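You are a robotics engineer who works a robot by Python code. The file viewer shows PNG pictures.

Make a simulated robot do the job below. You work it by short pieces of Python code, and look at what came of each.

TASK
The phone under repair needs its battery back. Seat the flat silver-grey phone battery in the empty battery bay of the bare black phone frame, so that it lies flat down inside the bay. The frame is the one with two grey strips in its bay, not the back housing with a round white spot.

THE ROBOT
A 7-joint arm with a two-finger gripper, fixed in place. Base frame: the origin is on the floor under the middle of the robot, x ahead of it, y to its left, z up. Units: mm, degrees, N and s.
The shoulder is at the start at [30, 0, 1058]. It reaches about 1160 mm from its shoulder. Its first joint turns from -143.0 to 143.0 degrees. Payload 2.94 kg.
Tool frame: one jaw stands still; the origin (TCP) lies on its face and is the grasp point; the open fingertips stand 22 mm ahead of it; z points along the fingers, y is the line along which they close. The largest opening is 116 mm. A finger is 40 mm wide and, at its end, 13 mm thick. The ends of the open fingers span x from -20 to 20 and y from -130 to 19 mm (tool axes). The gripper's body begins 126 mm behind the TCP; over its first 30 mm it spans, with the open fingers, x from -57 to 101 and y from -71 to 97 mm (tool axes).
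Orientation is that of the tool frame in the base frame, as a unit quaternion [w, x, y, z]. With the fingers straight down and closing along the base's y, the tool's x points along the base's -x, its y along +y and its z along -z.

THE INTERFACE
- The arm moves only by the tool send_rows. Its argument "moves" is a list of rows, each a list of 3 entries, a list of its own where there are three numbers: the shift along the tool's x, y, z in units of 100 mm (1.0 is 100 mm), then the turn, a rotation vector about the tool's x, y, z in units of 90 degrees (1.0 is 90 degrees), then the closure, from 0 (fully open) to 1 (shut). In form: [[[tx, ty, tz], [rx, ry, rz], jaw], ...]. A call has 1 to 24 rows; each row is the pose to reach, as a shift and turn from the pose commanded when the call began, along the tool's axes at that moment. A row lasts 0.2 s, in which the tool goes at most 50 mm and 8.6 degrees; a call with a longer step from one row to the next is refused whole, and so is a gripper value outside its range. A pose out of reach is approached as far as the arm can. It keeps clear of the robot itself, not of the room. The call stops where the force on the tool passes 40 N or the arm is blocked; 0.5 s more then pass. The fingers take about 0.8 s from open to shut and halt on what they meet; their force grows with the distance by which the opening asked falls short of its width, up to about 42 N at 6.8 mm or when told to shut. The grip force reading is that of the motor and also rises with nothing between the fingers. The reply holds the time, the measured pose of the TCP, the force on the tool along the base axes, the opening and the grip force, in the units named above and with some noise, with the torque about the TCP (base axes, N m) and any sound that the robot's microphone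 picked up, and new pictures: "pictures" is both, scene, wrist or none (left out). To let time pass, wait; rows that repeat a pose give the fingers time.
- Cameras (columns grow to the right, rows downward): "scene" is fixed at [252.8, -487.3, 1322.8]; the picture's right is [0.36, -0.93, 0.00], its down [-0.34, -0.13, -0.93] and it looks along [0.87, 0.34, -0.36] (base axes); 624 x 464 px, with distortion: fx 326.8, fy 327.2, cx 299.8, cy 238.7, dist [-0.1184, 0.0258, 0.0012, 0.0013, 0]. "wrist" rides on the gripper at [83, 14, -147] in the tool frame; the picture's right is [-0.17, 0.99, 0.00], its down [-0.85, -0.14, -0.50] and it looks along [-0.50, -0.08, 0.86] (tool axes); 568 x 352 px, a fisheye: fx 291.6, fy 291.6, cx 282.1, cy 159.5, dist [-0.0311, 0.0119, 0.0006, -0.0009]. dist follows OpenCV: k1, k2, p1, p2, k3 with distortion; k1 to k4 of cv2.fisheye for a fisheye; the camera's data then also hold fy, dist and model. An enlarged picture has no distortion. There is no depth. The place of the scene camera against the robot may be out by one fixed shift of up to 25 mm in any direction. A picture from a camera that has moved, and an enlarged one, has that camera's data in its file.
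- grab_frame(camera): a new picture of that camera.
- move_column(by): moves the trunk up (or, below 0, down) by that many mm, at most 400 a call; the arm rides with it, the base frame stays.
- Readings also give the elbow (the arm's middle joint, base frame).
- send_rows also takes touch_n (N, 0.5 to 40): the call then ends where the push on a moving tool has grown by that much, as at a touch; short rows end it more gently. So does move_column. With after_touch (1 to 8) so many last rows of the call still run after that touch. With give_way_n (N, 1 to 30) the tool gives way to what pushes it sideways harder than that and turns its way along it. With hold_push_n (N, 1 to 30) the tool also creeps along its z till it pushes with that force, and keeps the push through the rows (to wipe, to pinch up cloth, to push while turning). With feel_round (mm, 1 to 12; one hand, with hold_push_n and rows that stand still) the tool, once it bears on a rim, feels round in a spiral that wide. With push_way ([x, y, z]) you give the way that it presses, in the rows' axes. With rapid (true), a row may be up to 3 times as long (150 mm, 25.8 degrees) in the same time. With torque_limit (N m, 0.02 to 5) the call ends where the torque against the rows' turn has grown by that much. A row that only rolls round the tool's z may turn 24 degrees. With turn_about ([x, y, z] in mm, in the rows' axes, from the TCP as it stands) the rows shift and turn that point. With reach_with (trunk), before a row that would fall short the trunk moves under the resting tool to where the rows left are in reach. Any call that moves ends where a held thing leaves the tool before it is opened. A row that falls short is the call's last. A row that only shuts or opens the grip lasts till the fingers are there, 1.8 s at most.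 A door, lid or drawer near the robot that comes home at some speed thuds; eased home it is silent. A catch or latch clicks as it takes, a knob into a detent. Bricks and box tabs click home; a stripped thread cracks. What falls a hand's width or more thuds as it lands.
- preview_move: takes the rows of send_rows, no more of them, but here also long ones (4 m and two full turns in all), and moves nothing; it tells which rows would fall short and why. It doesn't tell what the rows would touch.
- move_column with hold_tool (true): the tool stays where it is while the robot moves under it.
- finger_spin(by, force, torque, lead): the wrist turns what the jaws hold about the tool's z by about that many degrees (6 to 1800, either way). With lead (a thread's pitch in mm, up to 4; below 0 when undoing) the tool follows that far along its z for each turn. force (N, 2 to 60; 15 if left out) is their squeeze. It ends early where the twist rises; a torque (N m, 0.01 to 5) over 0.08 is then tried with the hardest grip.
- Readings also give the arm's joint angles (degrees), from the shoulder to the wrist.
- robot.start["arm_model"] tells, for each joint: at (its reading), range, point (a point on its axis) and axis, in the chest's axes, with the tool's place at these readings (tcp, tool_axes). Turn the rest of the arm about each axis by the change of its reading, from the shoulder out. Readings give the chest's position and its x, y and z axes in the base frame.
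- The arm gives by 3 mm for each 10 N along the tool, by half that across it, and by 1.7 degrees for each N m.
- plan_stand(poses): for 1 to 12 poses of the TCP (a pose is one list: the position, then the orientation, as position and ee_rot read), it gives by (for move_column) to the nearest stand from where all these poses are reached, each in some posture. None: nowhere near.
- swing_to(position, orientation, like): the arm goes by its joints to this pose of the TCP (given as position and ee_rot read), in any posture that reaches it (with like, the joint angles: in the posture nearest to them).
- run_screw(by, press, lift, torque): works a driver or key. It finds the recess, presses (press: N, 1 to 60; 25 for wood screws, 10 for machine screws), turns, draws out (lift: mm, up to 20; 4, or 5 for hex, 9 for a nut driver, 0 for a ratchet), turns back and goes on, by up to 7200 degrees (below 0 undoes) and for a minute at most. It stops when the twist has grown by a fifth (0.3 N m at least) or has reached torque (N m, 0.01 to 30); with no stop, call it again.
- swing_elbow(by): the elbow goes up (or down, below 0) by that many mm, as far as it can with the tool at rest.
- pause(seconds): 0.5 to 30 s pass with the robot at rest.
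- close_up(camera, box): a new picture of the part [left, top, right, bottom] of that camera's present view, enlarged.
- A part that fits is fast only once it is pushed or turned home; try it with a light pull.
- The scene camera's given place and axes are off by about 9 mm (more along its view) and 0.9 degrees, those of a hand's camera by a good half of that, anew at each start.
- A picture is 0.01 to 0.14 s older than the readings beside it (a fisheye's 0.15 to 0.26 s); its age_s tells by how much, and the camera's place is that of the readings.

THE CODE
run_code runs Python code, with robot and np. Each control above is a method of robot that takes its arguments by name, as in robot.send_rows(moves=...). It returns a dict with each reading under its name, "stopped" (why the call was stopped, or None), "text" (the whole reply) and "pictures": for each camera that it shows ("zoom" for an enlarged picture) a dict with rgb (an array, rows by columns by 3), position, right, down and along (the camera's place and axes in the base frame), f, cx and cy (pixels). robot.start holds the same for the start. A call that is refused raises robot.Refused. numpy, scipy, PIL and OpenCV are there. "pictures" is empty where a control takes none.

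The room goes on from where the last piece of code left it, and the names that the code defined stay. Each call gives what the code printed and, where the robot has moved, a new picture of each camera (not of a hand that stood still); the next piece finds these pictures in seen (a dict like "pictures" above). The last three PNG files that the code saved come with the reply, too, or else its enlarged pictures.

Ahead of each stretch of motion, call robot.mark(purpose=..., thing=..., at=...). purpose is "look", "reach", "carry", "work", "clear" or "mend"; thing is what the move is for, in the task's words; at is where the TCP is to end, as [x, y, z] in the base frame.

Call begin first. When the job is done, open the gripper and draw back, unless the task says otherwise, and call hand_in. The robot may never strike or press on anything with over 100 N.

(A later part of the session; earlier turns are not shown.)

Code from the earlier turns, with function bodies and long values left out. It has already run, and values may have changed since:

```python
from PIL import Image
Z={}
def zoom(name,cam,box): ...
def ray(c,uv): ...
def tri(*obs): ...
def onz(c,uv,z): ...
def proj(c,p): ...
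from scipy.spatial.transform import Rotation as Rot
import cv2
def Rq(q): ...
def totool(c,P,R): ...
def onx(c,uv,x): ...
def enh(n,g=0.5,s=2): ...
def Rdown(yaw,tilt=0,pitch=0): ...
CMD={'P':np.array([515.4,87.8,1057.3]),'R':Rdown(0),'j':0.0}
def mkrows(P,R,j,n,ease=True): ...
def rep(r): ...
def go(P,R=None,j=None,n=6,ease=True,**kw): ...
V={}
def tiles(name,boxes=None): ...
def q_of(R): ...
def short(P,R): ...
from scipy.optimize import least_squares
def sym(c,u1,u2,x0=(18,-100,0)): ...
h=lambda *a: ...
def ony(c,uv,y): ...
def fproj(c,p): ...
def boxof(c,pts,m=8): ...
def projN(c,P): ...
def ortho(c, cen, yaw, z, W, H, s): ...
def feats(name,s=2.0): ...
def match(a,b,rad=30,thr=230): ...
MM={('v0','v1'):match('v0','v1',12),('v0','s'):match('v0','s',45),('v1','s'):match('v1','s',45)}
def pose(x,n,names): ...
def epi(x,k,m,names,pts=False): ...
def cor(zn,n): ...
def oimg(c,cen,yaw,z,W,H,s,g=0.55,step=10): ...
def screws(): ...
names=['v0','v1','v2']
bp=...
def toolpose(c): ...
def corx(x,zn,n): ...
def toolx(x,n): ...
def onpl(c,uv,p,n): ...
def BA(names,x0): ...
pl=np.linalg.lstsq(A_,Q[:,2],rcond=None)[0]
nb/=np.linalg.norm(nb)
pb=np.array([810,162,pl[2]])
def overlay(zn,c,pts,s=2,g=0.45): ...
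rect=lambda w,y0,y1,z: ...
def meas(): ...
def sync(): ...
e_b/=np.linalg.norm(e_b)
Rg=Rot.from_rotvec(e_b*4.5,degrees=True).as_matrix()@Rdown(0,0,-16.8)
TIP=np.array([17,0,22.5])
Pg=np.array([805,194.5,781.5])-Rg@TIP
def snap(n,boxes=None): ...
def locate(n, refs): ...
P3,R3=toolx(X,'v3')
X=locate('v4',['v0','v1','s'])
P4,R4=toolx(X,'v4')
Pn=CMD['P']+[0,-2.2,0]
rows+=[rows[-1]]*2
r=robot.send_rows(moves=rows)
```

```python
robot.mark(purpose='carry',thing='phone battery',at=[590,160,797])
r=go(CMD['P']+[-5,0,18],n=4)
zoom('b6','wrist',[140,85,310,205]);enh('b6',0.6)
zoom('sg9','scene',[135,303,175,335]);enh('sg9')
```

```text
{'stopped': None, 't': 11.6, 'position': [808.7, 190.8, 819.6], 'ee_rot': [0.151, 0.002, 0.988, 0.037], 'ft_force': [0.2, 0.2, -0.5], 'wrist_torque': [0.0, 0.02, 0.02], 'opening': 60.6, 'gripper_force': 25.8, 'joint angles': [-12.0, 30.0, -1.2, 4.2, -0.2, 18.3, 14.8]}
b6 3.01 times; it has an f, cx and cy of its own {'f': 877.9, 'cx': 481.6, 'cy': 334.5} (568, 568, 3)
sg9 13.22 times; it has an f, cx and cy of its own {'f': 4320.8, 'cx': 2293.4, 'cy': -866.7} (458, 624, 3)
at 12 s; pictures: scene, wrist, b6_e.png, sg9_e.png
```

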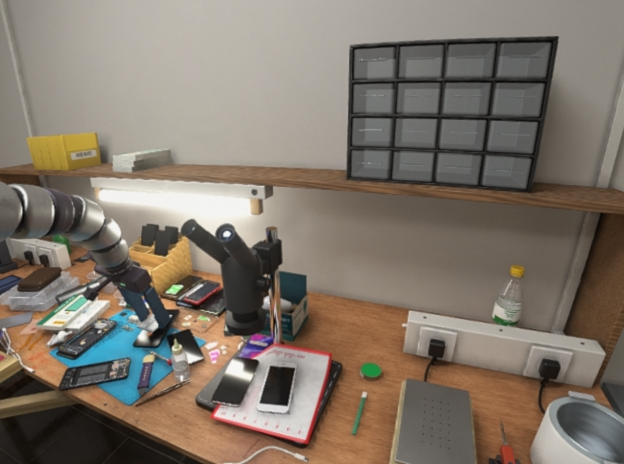

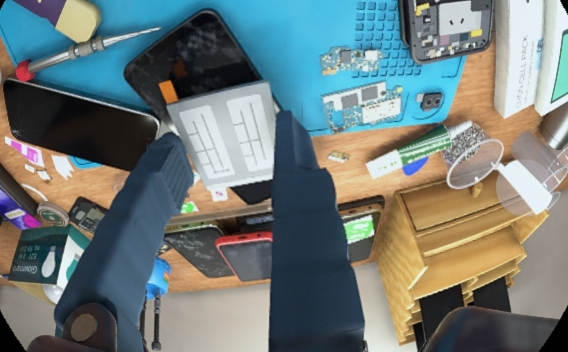

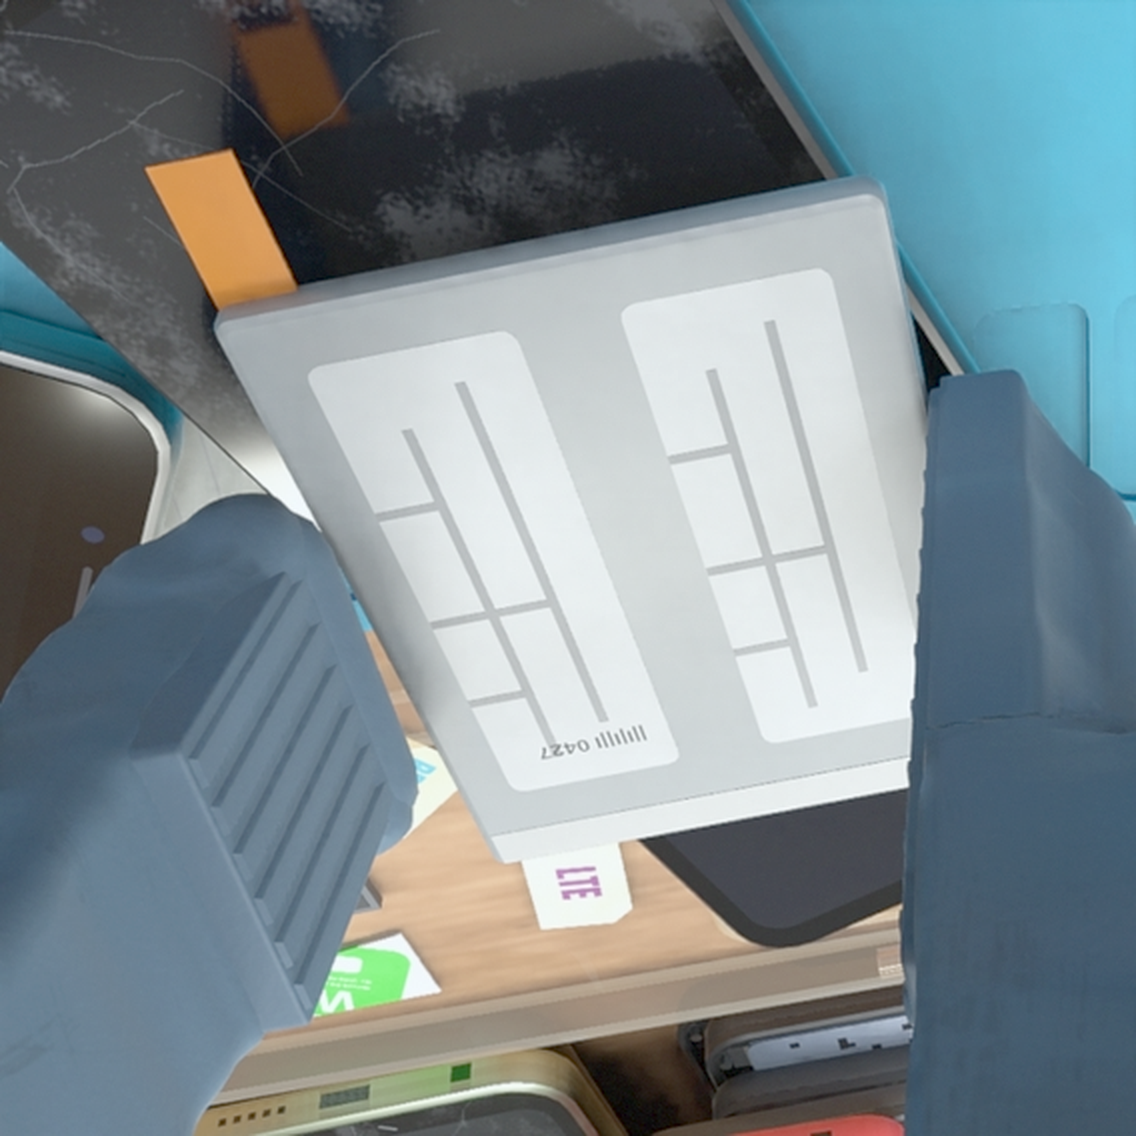

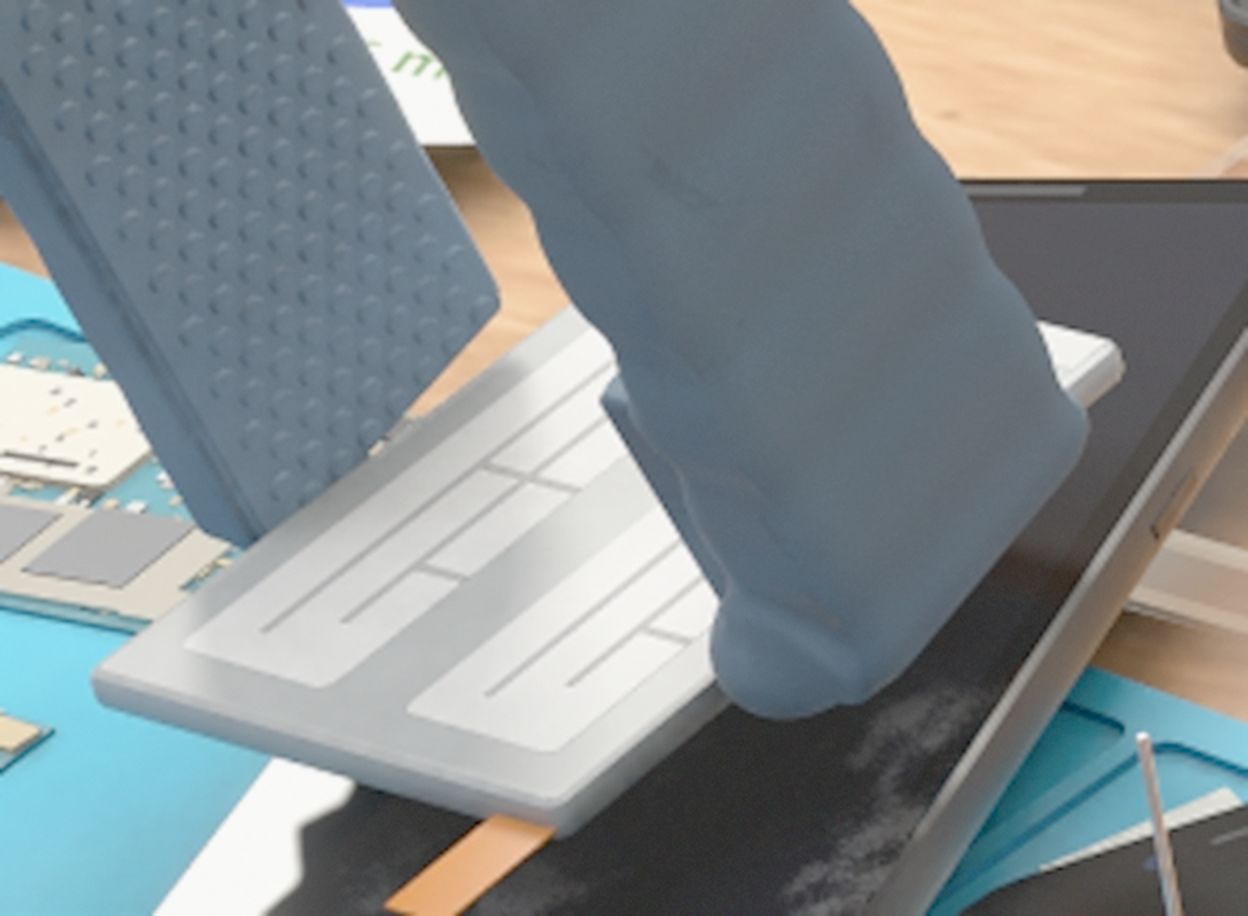

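```python
snap('v6');X=locate('v6',['v0','v1','s'])
P6,R6=toolx(X,'v6')
cb=cor('b2','v2')
LP={k:onpl(cb,h(*v[0]),pb,nb) for k,v in bp.items()}
ex=(LP['L_long_far']-LP['L_long_near'])+(LP['R_long_far']-LP['R_long_near']);ex/=np.linalg.norm(ex);RB=np.stack([ex,np.cross(nb,ex),nb],1)
OB=np.array([821.1,160.45,pl[2]+11.1*pl[0]])
LM={k:RB.T@(p-OB) for k,p in LP.items()};print(ex.tolist());print(LM)
u6={'L_long_near':(770,321),'L_short_near':(712,370),'L_long_far':(862,671),'L_short_far':(812,707),'L_cross':(769,561),'R_long_near':(461,382),'R_short_near':(407,430),'R_long_far':(603,721),'R_cross':(491,615)}
s6={'L_long_near':(263,631),'L_short_near':(343,622),'L_cross':(527,477),'R_long_near':(487,696),'R_short_near':(568,686)}
c6=cor('b6','v6');cs=cor('sg9','s')
def pnp(obs,p0,R0_):
    def f(d):
        R=Rot.from_rotvec(d[3:],degrees=True).as_matrix()@R0_
        return np.concatenate([w*(proj(c,d[:3]+R@LM[k])-h(*uv)) for c,us,w in obs for k,uv in us.items()])
    s=least_squares(f,np.r_[p0,0,0,0]);print('rms',np.sqrt(np.mean(s.fun**2)))
    return s.x[:3],Rot.from_rotvec(s.x[3:],degrees=True).as_matrix()@R0_
for obs in ([(c6,u6,1)],[(c6,u6,1),(cs,s6,1)]):
    pB,rB=pnp(obs,OB,RB);print(pB,Rot.from_matrix(rB).as_euler('xyz',degrees=True))
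bT=R6.T@(pB-P6);bR=R6.T@rB;print('in tool',bT,'tip in battery',bR.T@(TIP-bT))
SP=screws();d=SP['F']-SP['C'];fy=np.degrees(np.arctan2(d[1],d[0]));fc=(SP['A']+SP['G'])/2;print(fy,fc,SP)
Image.fromarray(oimg(cor('f1b','v1'),fc,fy+90,fc[2]-0.2,110,90,10)).save('o0.png')
print('needle',tri((cor('sg4','s'),h(758,664)),(cor('wg1','v0'),(8,488))))
cw=V['v0']['full'];cs0=robot.start['pictures']['scene']
def sray(uv):
    K=np.array([[cs0['f'],0,cs0['cx']],[0,cs0['fy'],cs0['cy']],[0,0,1]]);x,y=cv2.undistortPoints(np.array([[uv]],float),K,cs0['dist'])[0,0];C,M=pose(X,'s',names);return C,M@[x,y,1]
C,dv=sray((188,228))
for t in range(550,900,50):p=C+dv*t;print(p,fproj(cw,p),fproj(V['v1']['full'],p))
zoom('sarm','scene',[40,210,260,380]);enh('sarm',0.7)
```

```text
v6 [ 0.21 -1.77  2.86 -0.22  0.09  0.01] {('v0', 'v6'): 608, ('v1', 'v6'): 481, ('s', 'v6'): 373}
[0.9982582947240337, -0.00032000705249673447, 0.05899385230810761]
{'L_long_near': array([-28.54,  18.28,   0.01]), 'L_short_near': array([-24.48,  11.56,   0.01]), 'L_long_far': array([18.53, 18.23,  0.01]), 'L_short_far': array([22.58, 11.5 ,  0.01]), 'L_cross': array([ 0.06, 11.71,  0.01]), 'R_long_near': array([-28.45, -11.89,   0.01]), 'R_short_near': array([-24.33, -18.59,   0.01]), 'R_long_far': array([ 18.56, -11.84,   0.01]), 'R_cross': array([  0.31, -18.79,   0.01])}
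rms 0.23052334692418247
[815.49 161.6  795.49] [-0.27 -3.43 -0.73]
rms 0.8822229291238453
[815.39 161.65 795.83] [ 0.01 -2.84 -0.71]
in tool [  1.17 -31.6   19.09] tip in battery [-14.96  31.83  -4.86]
-50.0622519893133 [617.47 171.15 769.45] {'A': array([546.47, 207.4 , 769.39]), 'B': array([594.11, 247.23, 769.63]), 'C': array([618.52, 224.56, 769.64]), 'D': array([637.89, 201.44, 769.79]), 'E': array([657.21, 178.35, 769.72]), 'F': array([676.59, 155.2 , 769.56]), 'G': array([688.46, 134.9 , 769.51]), 'H': array([622.8 , 109.91, 769.88])}
needle (array([703.91, -27.06, 893.22]), [0.48, 0.48])
[ 676.89 -137.03 1150.76] [ 90.58 370.35] [-68.49 369.9 ]
[ 714.54 -103.31 1134.96] [137.38 377.2 ] [-23.35 386.96]
[ 752.2   -69.59 1119.16] [180.95 380.17] [ 26.09 399.61]
[ 789.85  -35.86 1103.35] [220.06 380.16] [ 77.31 407.17]
[ 827.5    -2.14 1087.55] [254.25 378.1 ] [127.55 409.7 ]
[ 865.16   31.58 1071.75] [283.67 374.8 ] [174.41 407.97]
[ 902.81   65.31 1055.94] [308.78 370.86] [216.37 403.16]
sarm 2.46 times; it has an f, cx and cy of its own {'f': 802.6, 'cx': 713.6, 'cy': 77.0} (458, 624, 3)
at 12 s; pictures: o0.png, sarm_e.png
```

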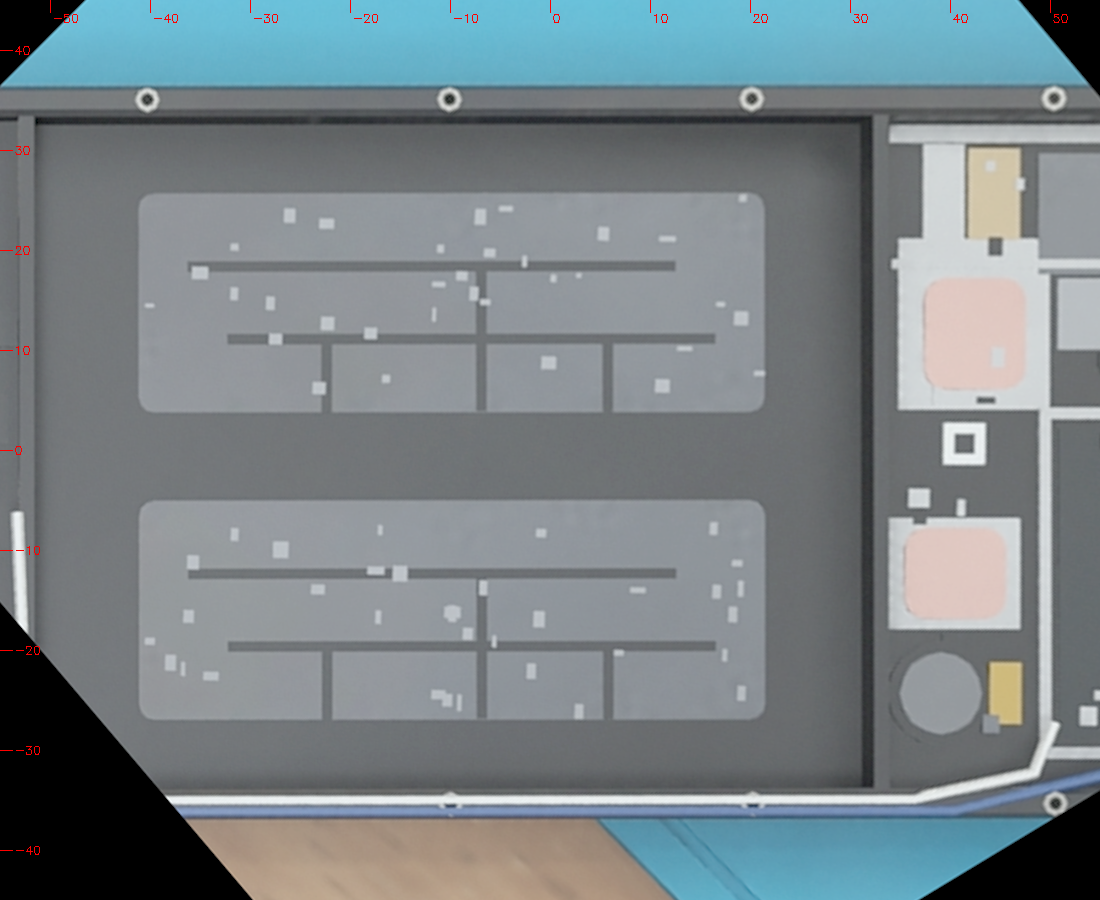

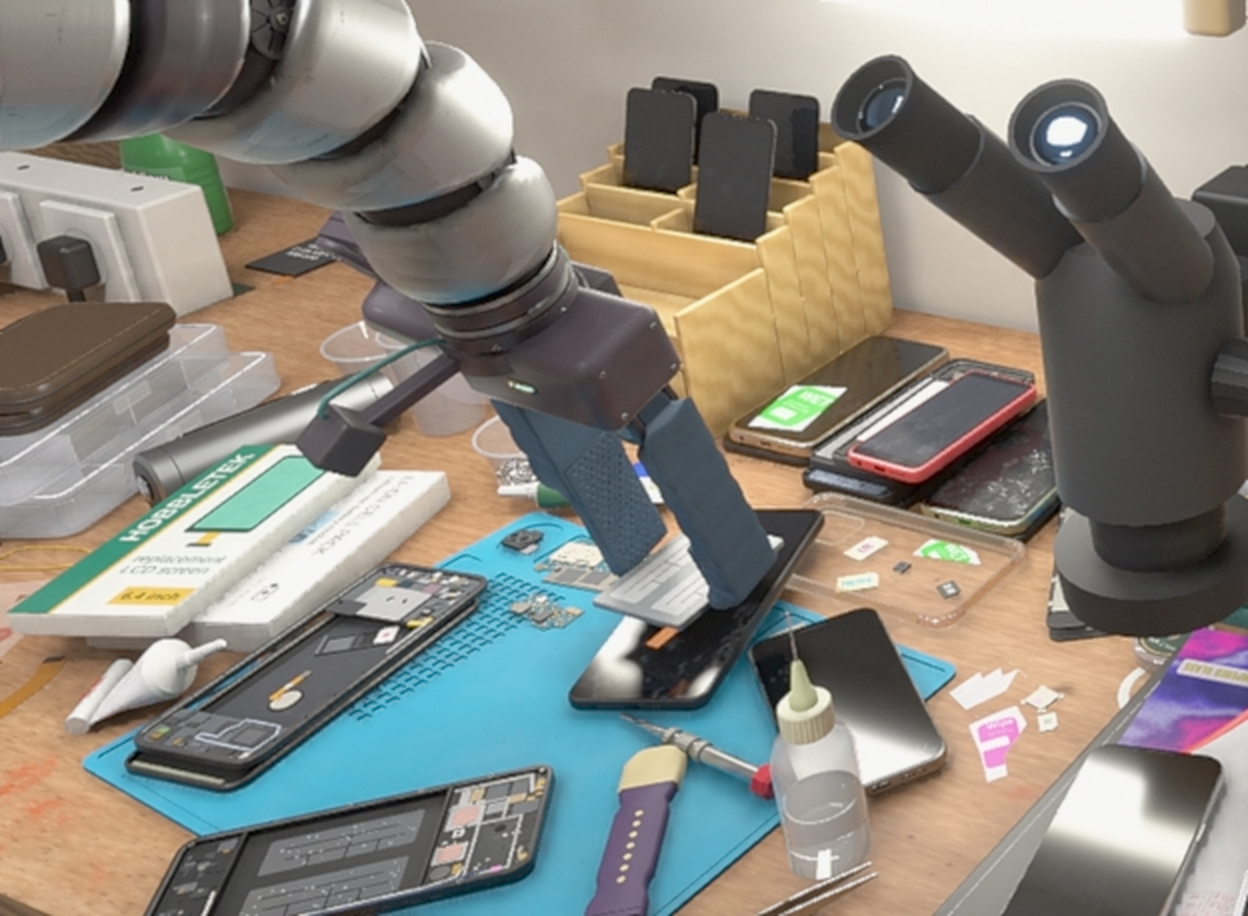

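```python
pB,rB=pnp([(c6,u6,1)],OB,RB);bT=R6.T@(pB-P6);bR=R6.T@rB
eu=np.array([np.cos(np.radians(fy)),np.sin(np.radians(fy)),0]);ev=np.array([-eu[1],eu[0],0])
BAY=fc-9.6*eu;BAY[2]=769.3;print(BAY)
sync()
b0=CMD['P']+CMD['R']@bT;r0=CMD['R']@bR;e0=Rot.from_matrix(r0).as_euler('xyz',degrees=True)
e1=np.array([0,3.5,fy+180]);b1=BAY+[0,0,20]
sm=lambda t:(lambda t:0.4*t+0.6*(3*t*t-2*t**3))(min(max(t,0),1))
rows=[];N=24
for i in range(1,N+1):
    t=i/N;sp=sm(t/0.85);sr=sm((t-0.08)/0.92)
    b=b0+(b1-b0)*sp;b[2]+=18*np.sin(np.pi*t)
    Rb=Rot.from_euler('xyz',e0+(e1-e0)*sr,degrees=True).as_matrix();Rt=Rb@bR.T;Pt=b-Rt@bT
    rows.append([list(map(float,CMD['R'].T@(Pt-CMD['P'])/100)),list(map(float,Rot.from_matrix(CMD['R'].T@Rt).as_rotvec(degrees=True)/90)),0.515])
pv=robot.preview_move(moves=rows)['text'];print(pv,Pt)
if pv.startswith('every'):
    robot.mark(purpose='carry',thing='phone battery',at=[float(Pt[0]),float(Pt[1]),float(Pt[2]-16)])
    r=robot.send_rows(moves=rows);CMD.update(P=Pt,R=Rt);rep(r);print(r['text'])
    zoom('b7','wrist',[140,85,310,205]);enh('b7',0.6)
    zoom('f7','wrist',[140,10,300,150]);enh('f7',0.6)
    zoom('sg10','scene',[62,345,132,397]);enh('sg10')
```

```text
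rms 0.23052334692418247
[611.3  178.51 769.3 ]
every row is in reach [590.14 157.16 811.2 ]
{'stopped': None, 't': 17.0, 'position': [590.2, 156.9, 809.6], 'ee_rot': [-0.001, 0.902, -0.419, -0.102], 'ft_force': [-0.6, -0.1, 0.0], 'wrist_torque': [-0.02, -0.01, 0.0], 'opening': 60.6, 'gripper_force': 25.7, 'joint angles': [4.8, 24.4, -12.7, 12.9, 17.2, 21.0, -120.1]}
t: 17.0
position: [590.2, 156.9, 809.6]
ee_rot: [-0.001, 0.902, -0.419, -0.102]
ft_force: [-0.6, -0.1, 0.0]
wrist_torque: [-0.02, -0.01, 0.0]
opening: 60.6
gripper_force: 25.7
joint angles: [4.8, 24.4, -12.7, 12.9, 17.2, 21.0, -120.1]
elbow: [486.5, 82.3, 1270.3]
joints allow a turn about the tool's z of: [300.0, -70.0]
trunk travel left (down, up): [-236.0, 254.0]
chest position: [2.5, 0.3, 1141.8]
chest axes: [[1.0, 0.0, -0.0024], [0.0, 1.0, -0.0005], [0.0024, 0.0005, 1.0]]
b7 3.01 times; it has an f, cx and cy of its own {'f': 877.9, 'cx': 481.6, 'cy': 334.5} (568, 568, 3)
f7 2.91 times; it has an f, cx and cy of its own {'f': 849.9, 'cx': 509.9, 'cy': 565.9} (568, 568, 3)
sg10 7.31 times; it has an f, cx and cy of its own {'f': 2389.7, 'cx': 1909.2, 'cy': -808.7} (458, 624, 3)
at 17 s; pictures: scene, wrist, b7_e.png, f7_e.png, sg10_e.png
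```

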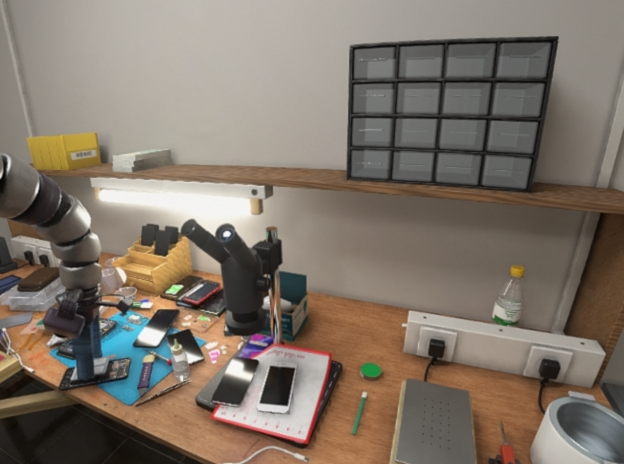

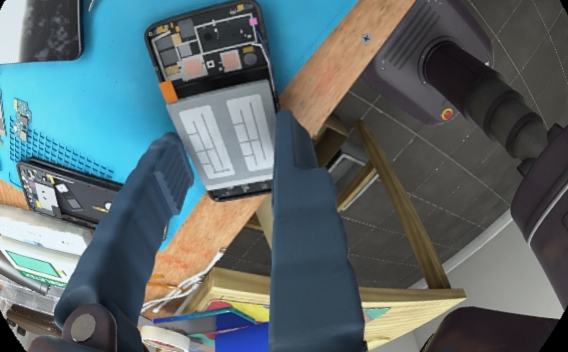

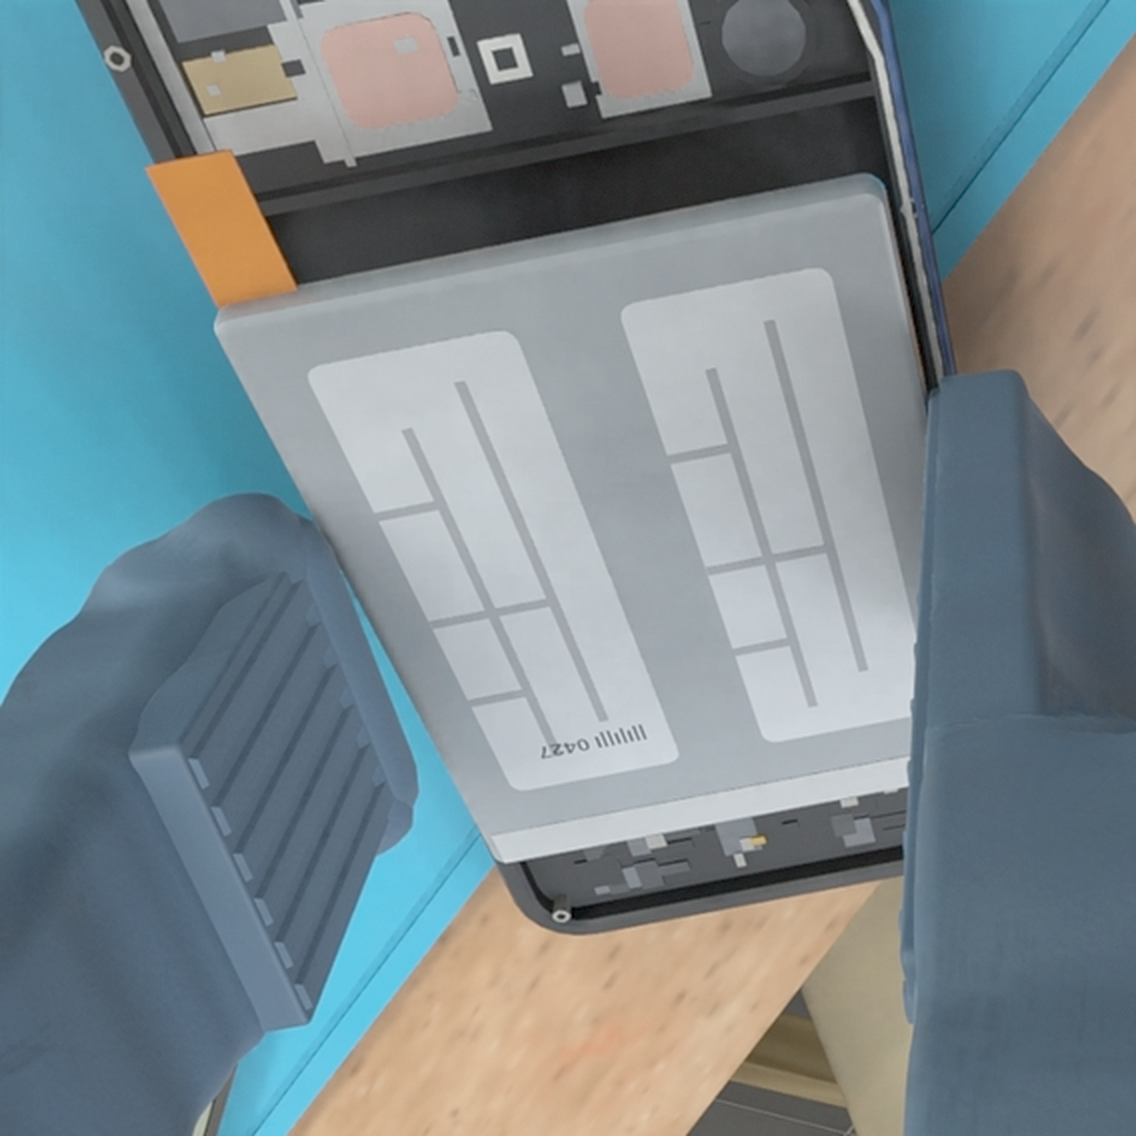

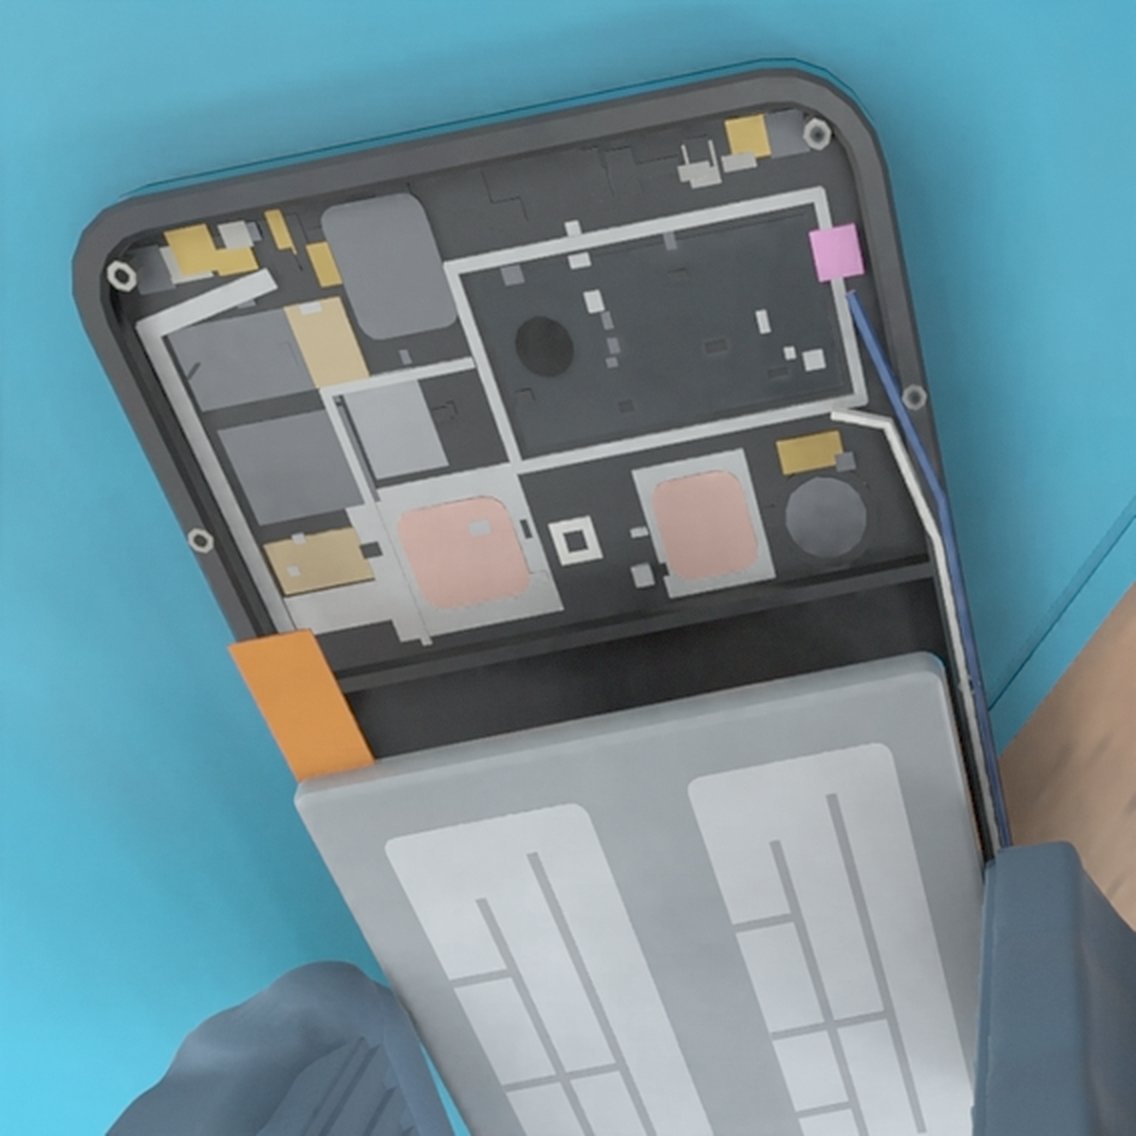

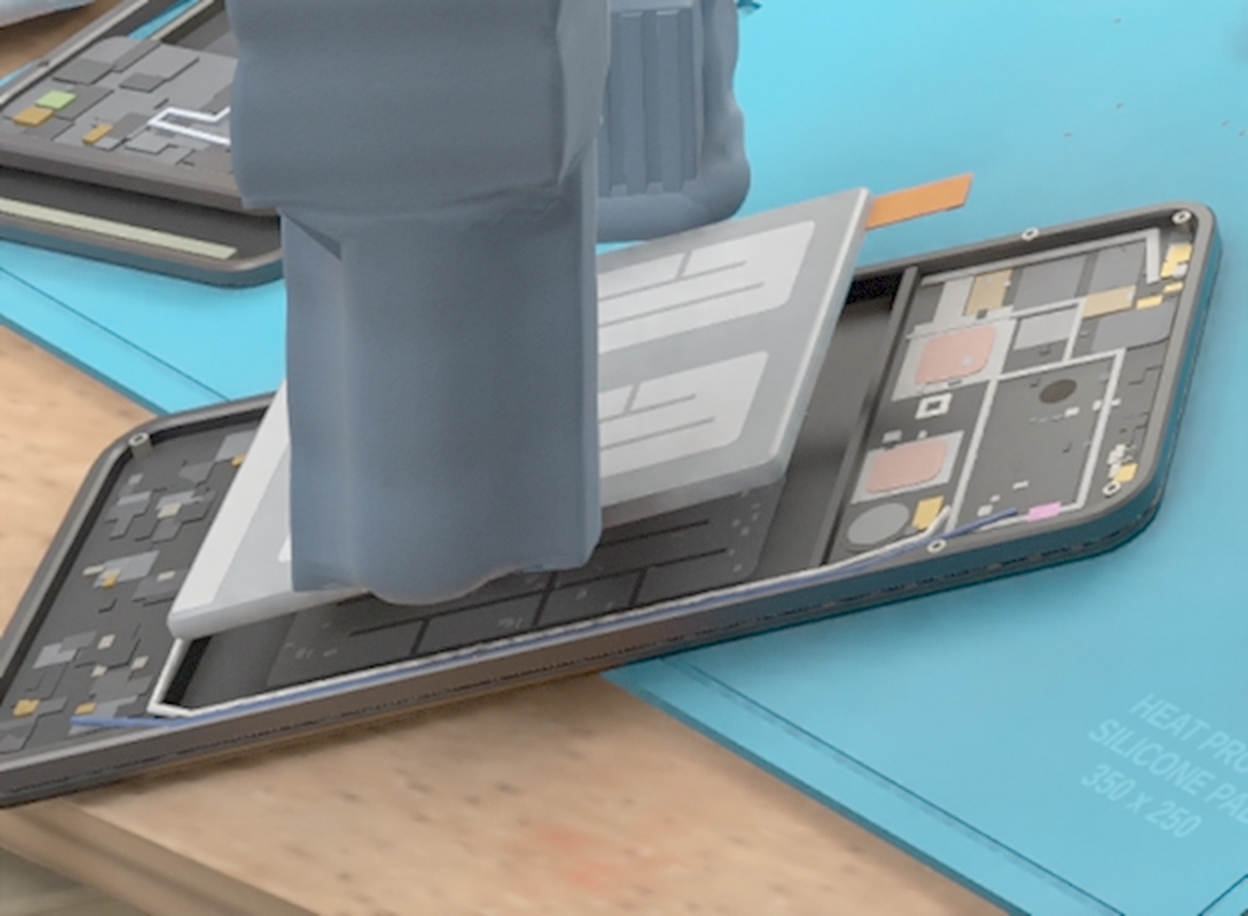

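```python
SP['I']=tri((cor('f1','v1'),(83.5,369.5)),(cor('sg10','s'),h(1111,488)))[0];print(SP['I'])
RF=np.stack([eu,ev,[0,0,1]],1)
def campnp(obs):
    c0=Z[obs[0][0]];M0=np.stack([c0['right'],c0['down'],c0['along']],1);C0=c0['position']+M0@X[:3];M0=M0@Rot.from_rotvec(X[3:6],degrees=True).as_matrix()
    def mk(zn,d):
        c=dict(Z[zn]);c['position']=C0+d[:3];c['right'],c['down'],c['along']=(Rot.from_rotvec(d[3:],degrees=True).as_matrix()@M0).T;return c
    f=lambda d:np.r_[np.concatenate([proj(mk(z,d),SP[k])-h(*uv) for z,k,uv in obs])/0.5,d/np.array([4,4,4,.4,.4,.4])]
    s=least_squares(f,np.zeros(6));print('cam',s.x,s.fun[:-6]*0.5);return lambda zn:mk(zn,s.x)
cm=campnp([('f7','G',(122,275)),('f7','F',(201,541)),('f7','H',(914,397)),('f7','I',(817,133)),('b7','B',(561,914))])
def state(cm,zn):
    pB,rB=pnp([(cm(zn),u6,1)],b1,Rb)
    print('centre in bay axes',RF.T@(pB-BAY),'angles',Rot.from_matrix(rB).as_euler('xyz',degrees=True),fy+180)
    for sx in(-1,1):
        for sy in(-1,1):print(RF.T@(pB+rB@[39.6*sx,31.6*sy,-4.2]-BAY))
    return pB,rB
pB,rB=state(cm,'b7')
def outline(z):return [pB+rB@[39.5*a,31.5*b,z] for a,b in((1,1),(1,-1),(-1,-1),(-1,1),(1,1))]
bayl=[BAY+RF@[41.8*a,33.5*b,0] for a,b in((1,1),(1,-1),(-1,-1),(-1,1),(1,1))]
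L=[(outline(-0.5),(255,0,0)),(outline(-4.2),(255,255,0)),(bayl,(0,255,0))]
overlay('sg10',cor('sg10','s'),L);overlay('b7',cm('b7'),L)
for k,uv in {'L_long_near':(727,413),'L_short_near':(701,393),'R_long_near':(757,281),'R_short_near':(747,262)}.items():
    p,e=tri((cm('b7'),h(*u6[k])),(cor('sg10','s'),h(*uv)));print(k,RF.T@(p-pB-rB@LM[k]),e)
```

```text
[640.59  94.88 770.14]
cam [-0.72 -1.95 -0.3  -0.    0.2  -0.16] [-0.35 -0.14  0.03 -0.47 -0.06 -0.57  0.16  0.96  0.36  0.18]
rms 0.23064664747317715
centre in bay axes [ 2.18 -1.67 18.69] angles [  0.11   3.3  129.82] 129.9377480106867
[42.02 29.84 16.72]
[ 41.89 -33.36  16.84]
[-37.04  30.    12.16]
[-37.18 -33.2   12.28]
L_long_near [ 1.56 -0.16  1.16] [0.79, 0.79]
L_short_near [ 0.83 -0.18  0.67] [0.4, 0.4]
R_long_near [-0.13 -0.16  0.59] [0.41, 0.41]
R_short_near [ 0.25  0.05 -0.06] [0.22, 0.22]
at 17 s; pictures: sg10_o.png, b7_o.png
```

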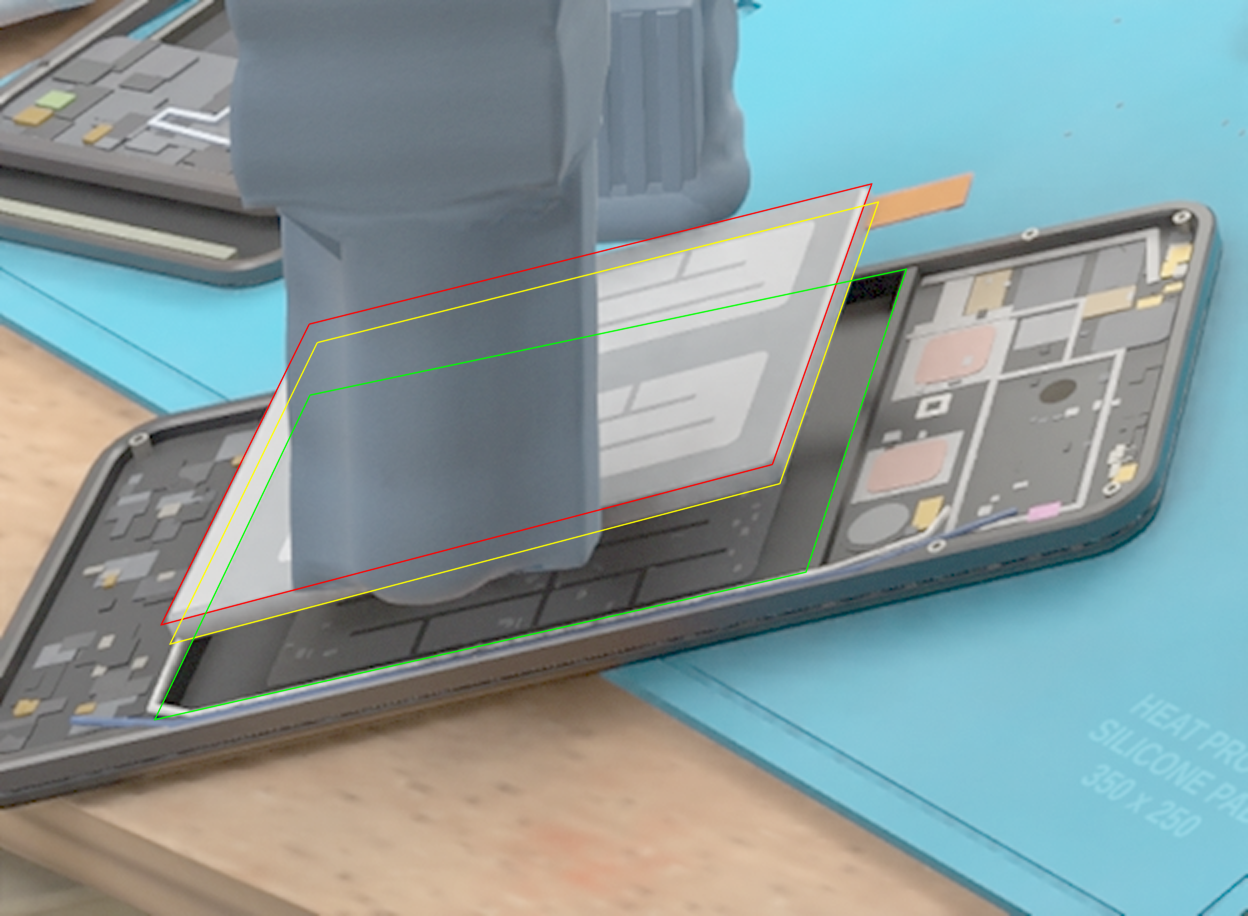

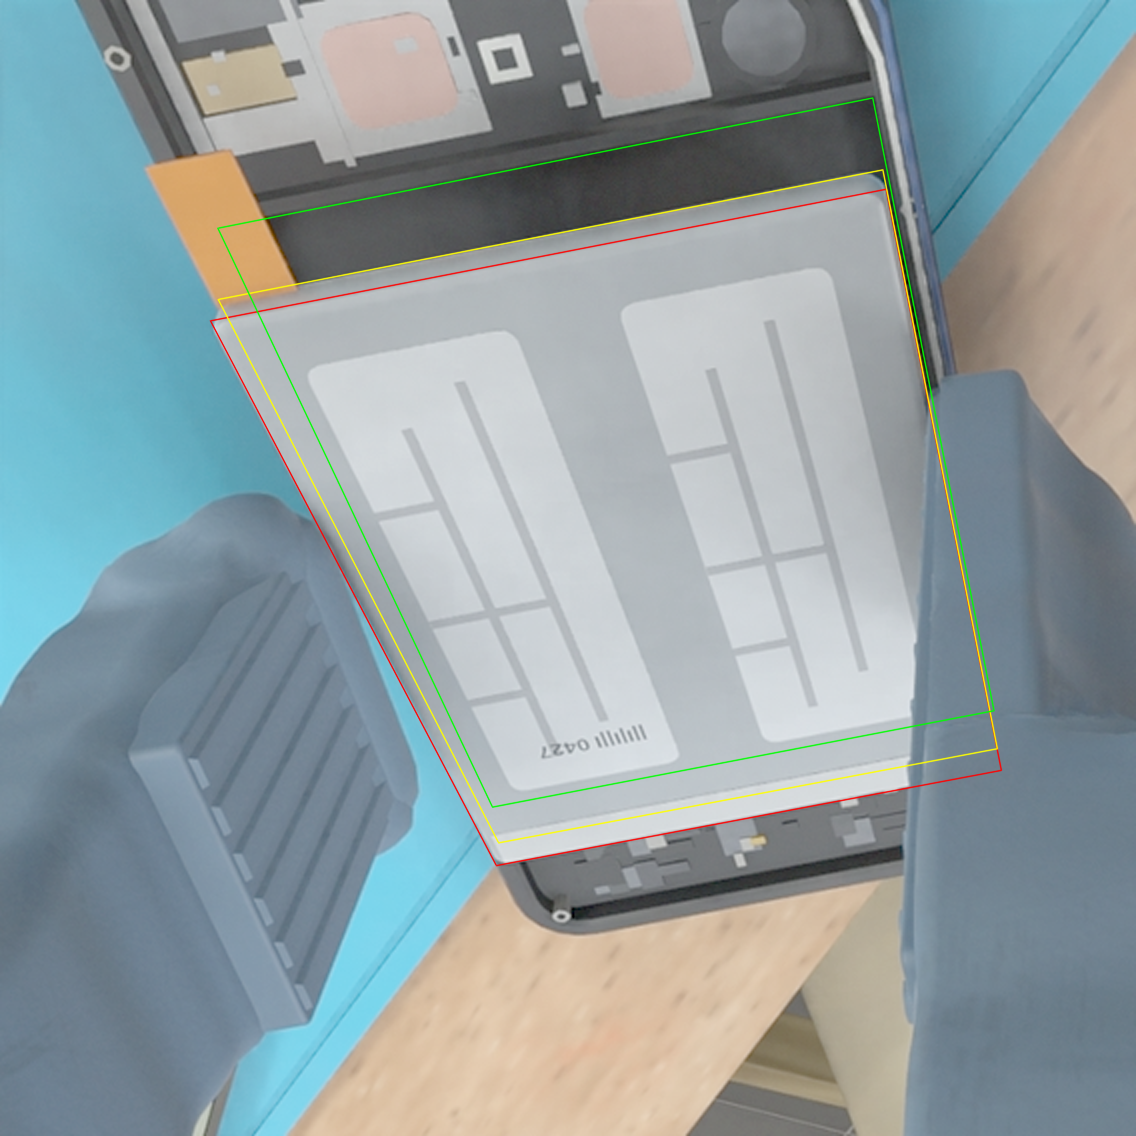

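```python
r=go(CMD['P']+RF@[-2.4,1.8,-11.0],n=4)
zoom('b8','wrist',[140,85,310,205])
zoom('f8','wrist',[140,10,300,150])
zoom('sg11','scene',[62,345,132,397])
def findscrew(zn,c,k,zr,uvr):
    # template match of a screw head
    g=cv2.resize(cv2.cvtColor(Z[zn]['rgb'],cv2.COLOR_RGB2GRAY),None,fx=2,fy=2,interpolation=cv2.INTER_CUBIC);g0=cv2.resize(cv2.cvtColor(Z[zr]['rgb'],cv2.COLOR_RGB2GRAY),None,fx=2,fy=2,interpolation=cv2.INTER_CUBIC)
    T=g0[uvr[1]-18:uvr[1]+19,uvr[0]-18:uvr[0]+19];u=np.round(proj(c,SP[k])*2).astype(int)
    x0,y0=max(u[0]-70,0),max(u[1]-70,0);m=cv2.matchTemplate(g[y0:u[1]+71,x0:u[0]+71],T,cv2.TM_CCOEFF_NORMED);_,sc,_,l=cv2.minMaxLoc(m);print(k,round(sc,2),end=' ')
    return (zn,k,(x0+l[0]+18,y0+l[1]+18))
REF=[('f7','G',(122,275)),('f7','F',(201,541)),('f7','H',(914,397)),('f7','I',(817,133)),('b7','B',(561,914))]
def check(fn,bn,sn):
    global pB,rB
    cm=campnp([findscrew(fn if z=='f7' else bn,Z[fn if z=='f7' else bn],k,z,uv) for z,k,uv in REF])
    pB,rB=state(cm,bn)
    L=[(outline(-0.5),(255,0,0)),(bayl,(0,255,0))]
    overlay(sn,cor(sn,'s'),L);overlay(bn,cm(bn),L);return cm
cm=check('f8','b8','sg11')
```

```text
{'stopped': None, 't': 18.2, 'position': [590.1, 158.2, 798.7], 'ee_rot': [-0.001, 0.902, -0.42, -0.102], 'ft_force': [0.8, 0.9, -0.9], 'wrist_torque': [-0.03, 0.03, -0.05], 'opening': 60.6, 'gripper_force': 25.8, 'joint angles': [4.8, 24.9, -12.8, 12.7, 16.8, 20.8, -119.7]}
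b8 3.01 times; it has an f, cx and cy of its own {'f': 877.9, 'cx': 481.6, 'cy': 334.5} (568, 568, 3)
f8 2.91 times; it has an f, cx and cy of its own {'f': 849.9, 'cx': 509.9, 'cy': 565.9} (568, 568, 3)
sg11 7.31 times; it has an f, cx and cy of its own {'f': 2389.7, 'cx': 1909.2, 'cy': -808.7} (458, 624, 3)
G 0.95 F 0.96 H 0.94 I 0.94 B 0.99 cam [-0.39 -2.39 -0.46  0.04  0.2  -0.11] [-0.45 -0.16  0.06 -0.56 -0.09 -0.71  0.2   1.15  0.45  0.23]
rms 0.23058622289316158
centre in bay axes [ 0.12 -0.31  9.29] angles [  0.27   3.22 129.87] 129.9377480106867
[39.94 31.23  7.18]
[ 39.85 -31.97   7.47]
[-39.14  31.32   2.73]
[-39.23 -31.88   3.02]
at 18 s; pictures: scene, wrist, sg11_o.png, b8_o.png
```

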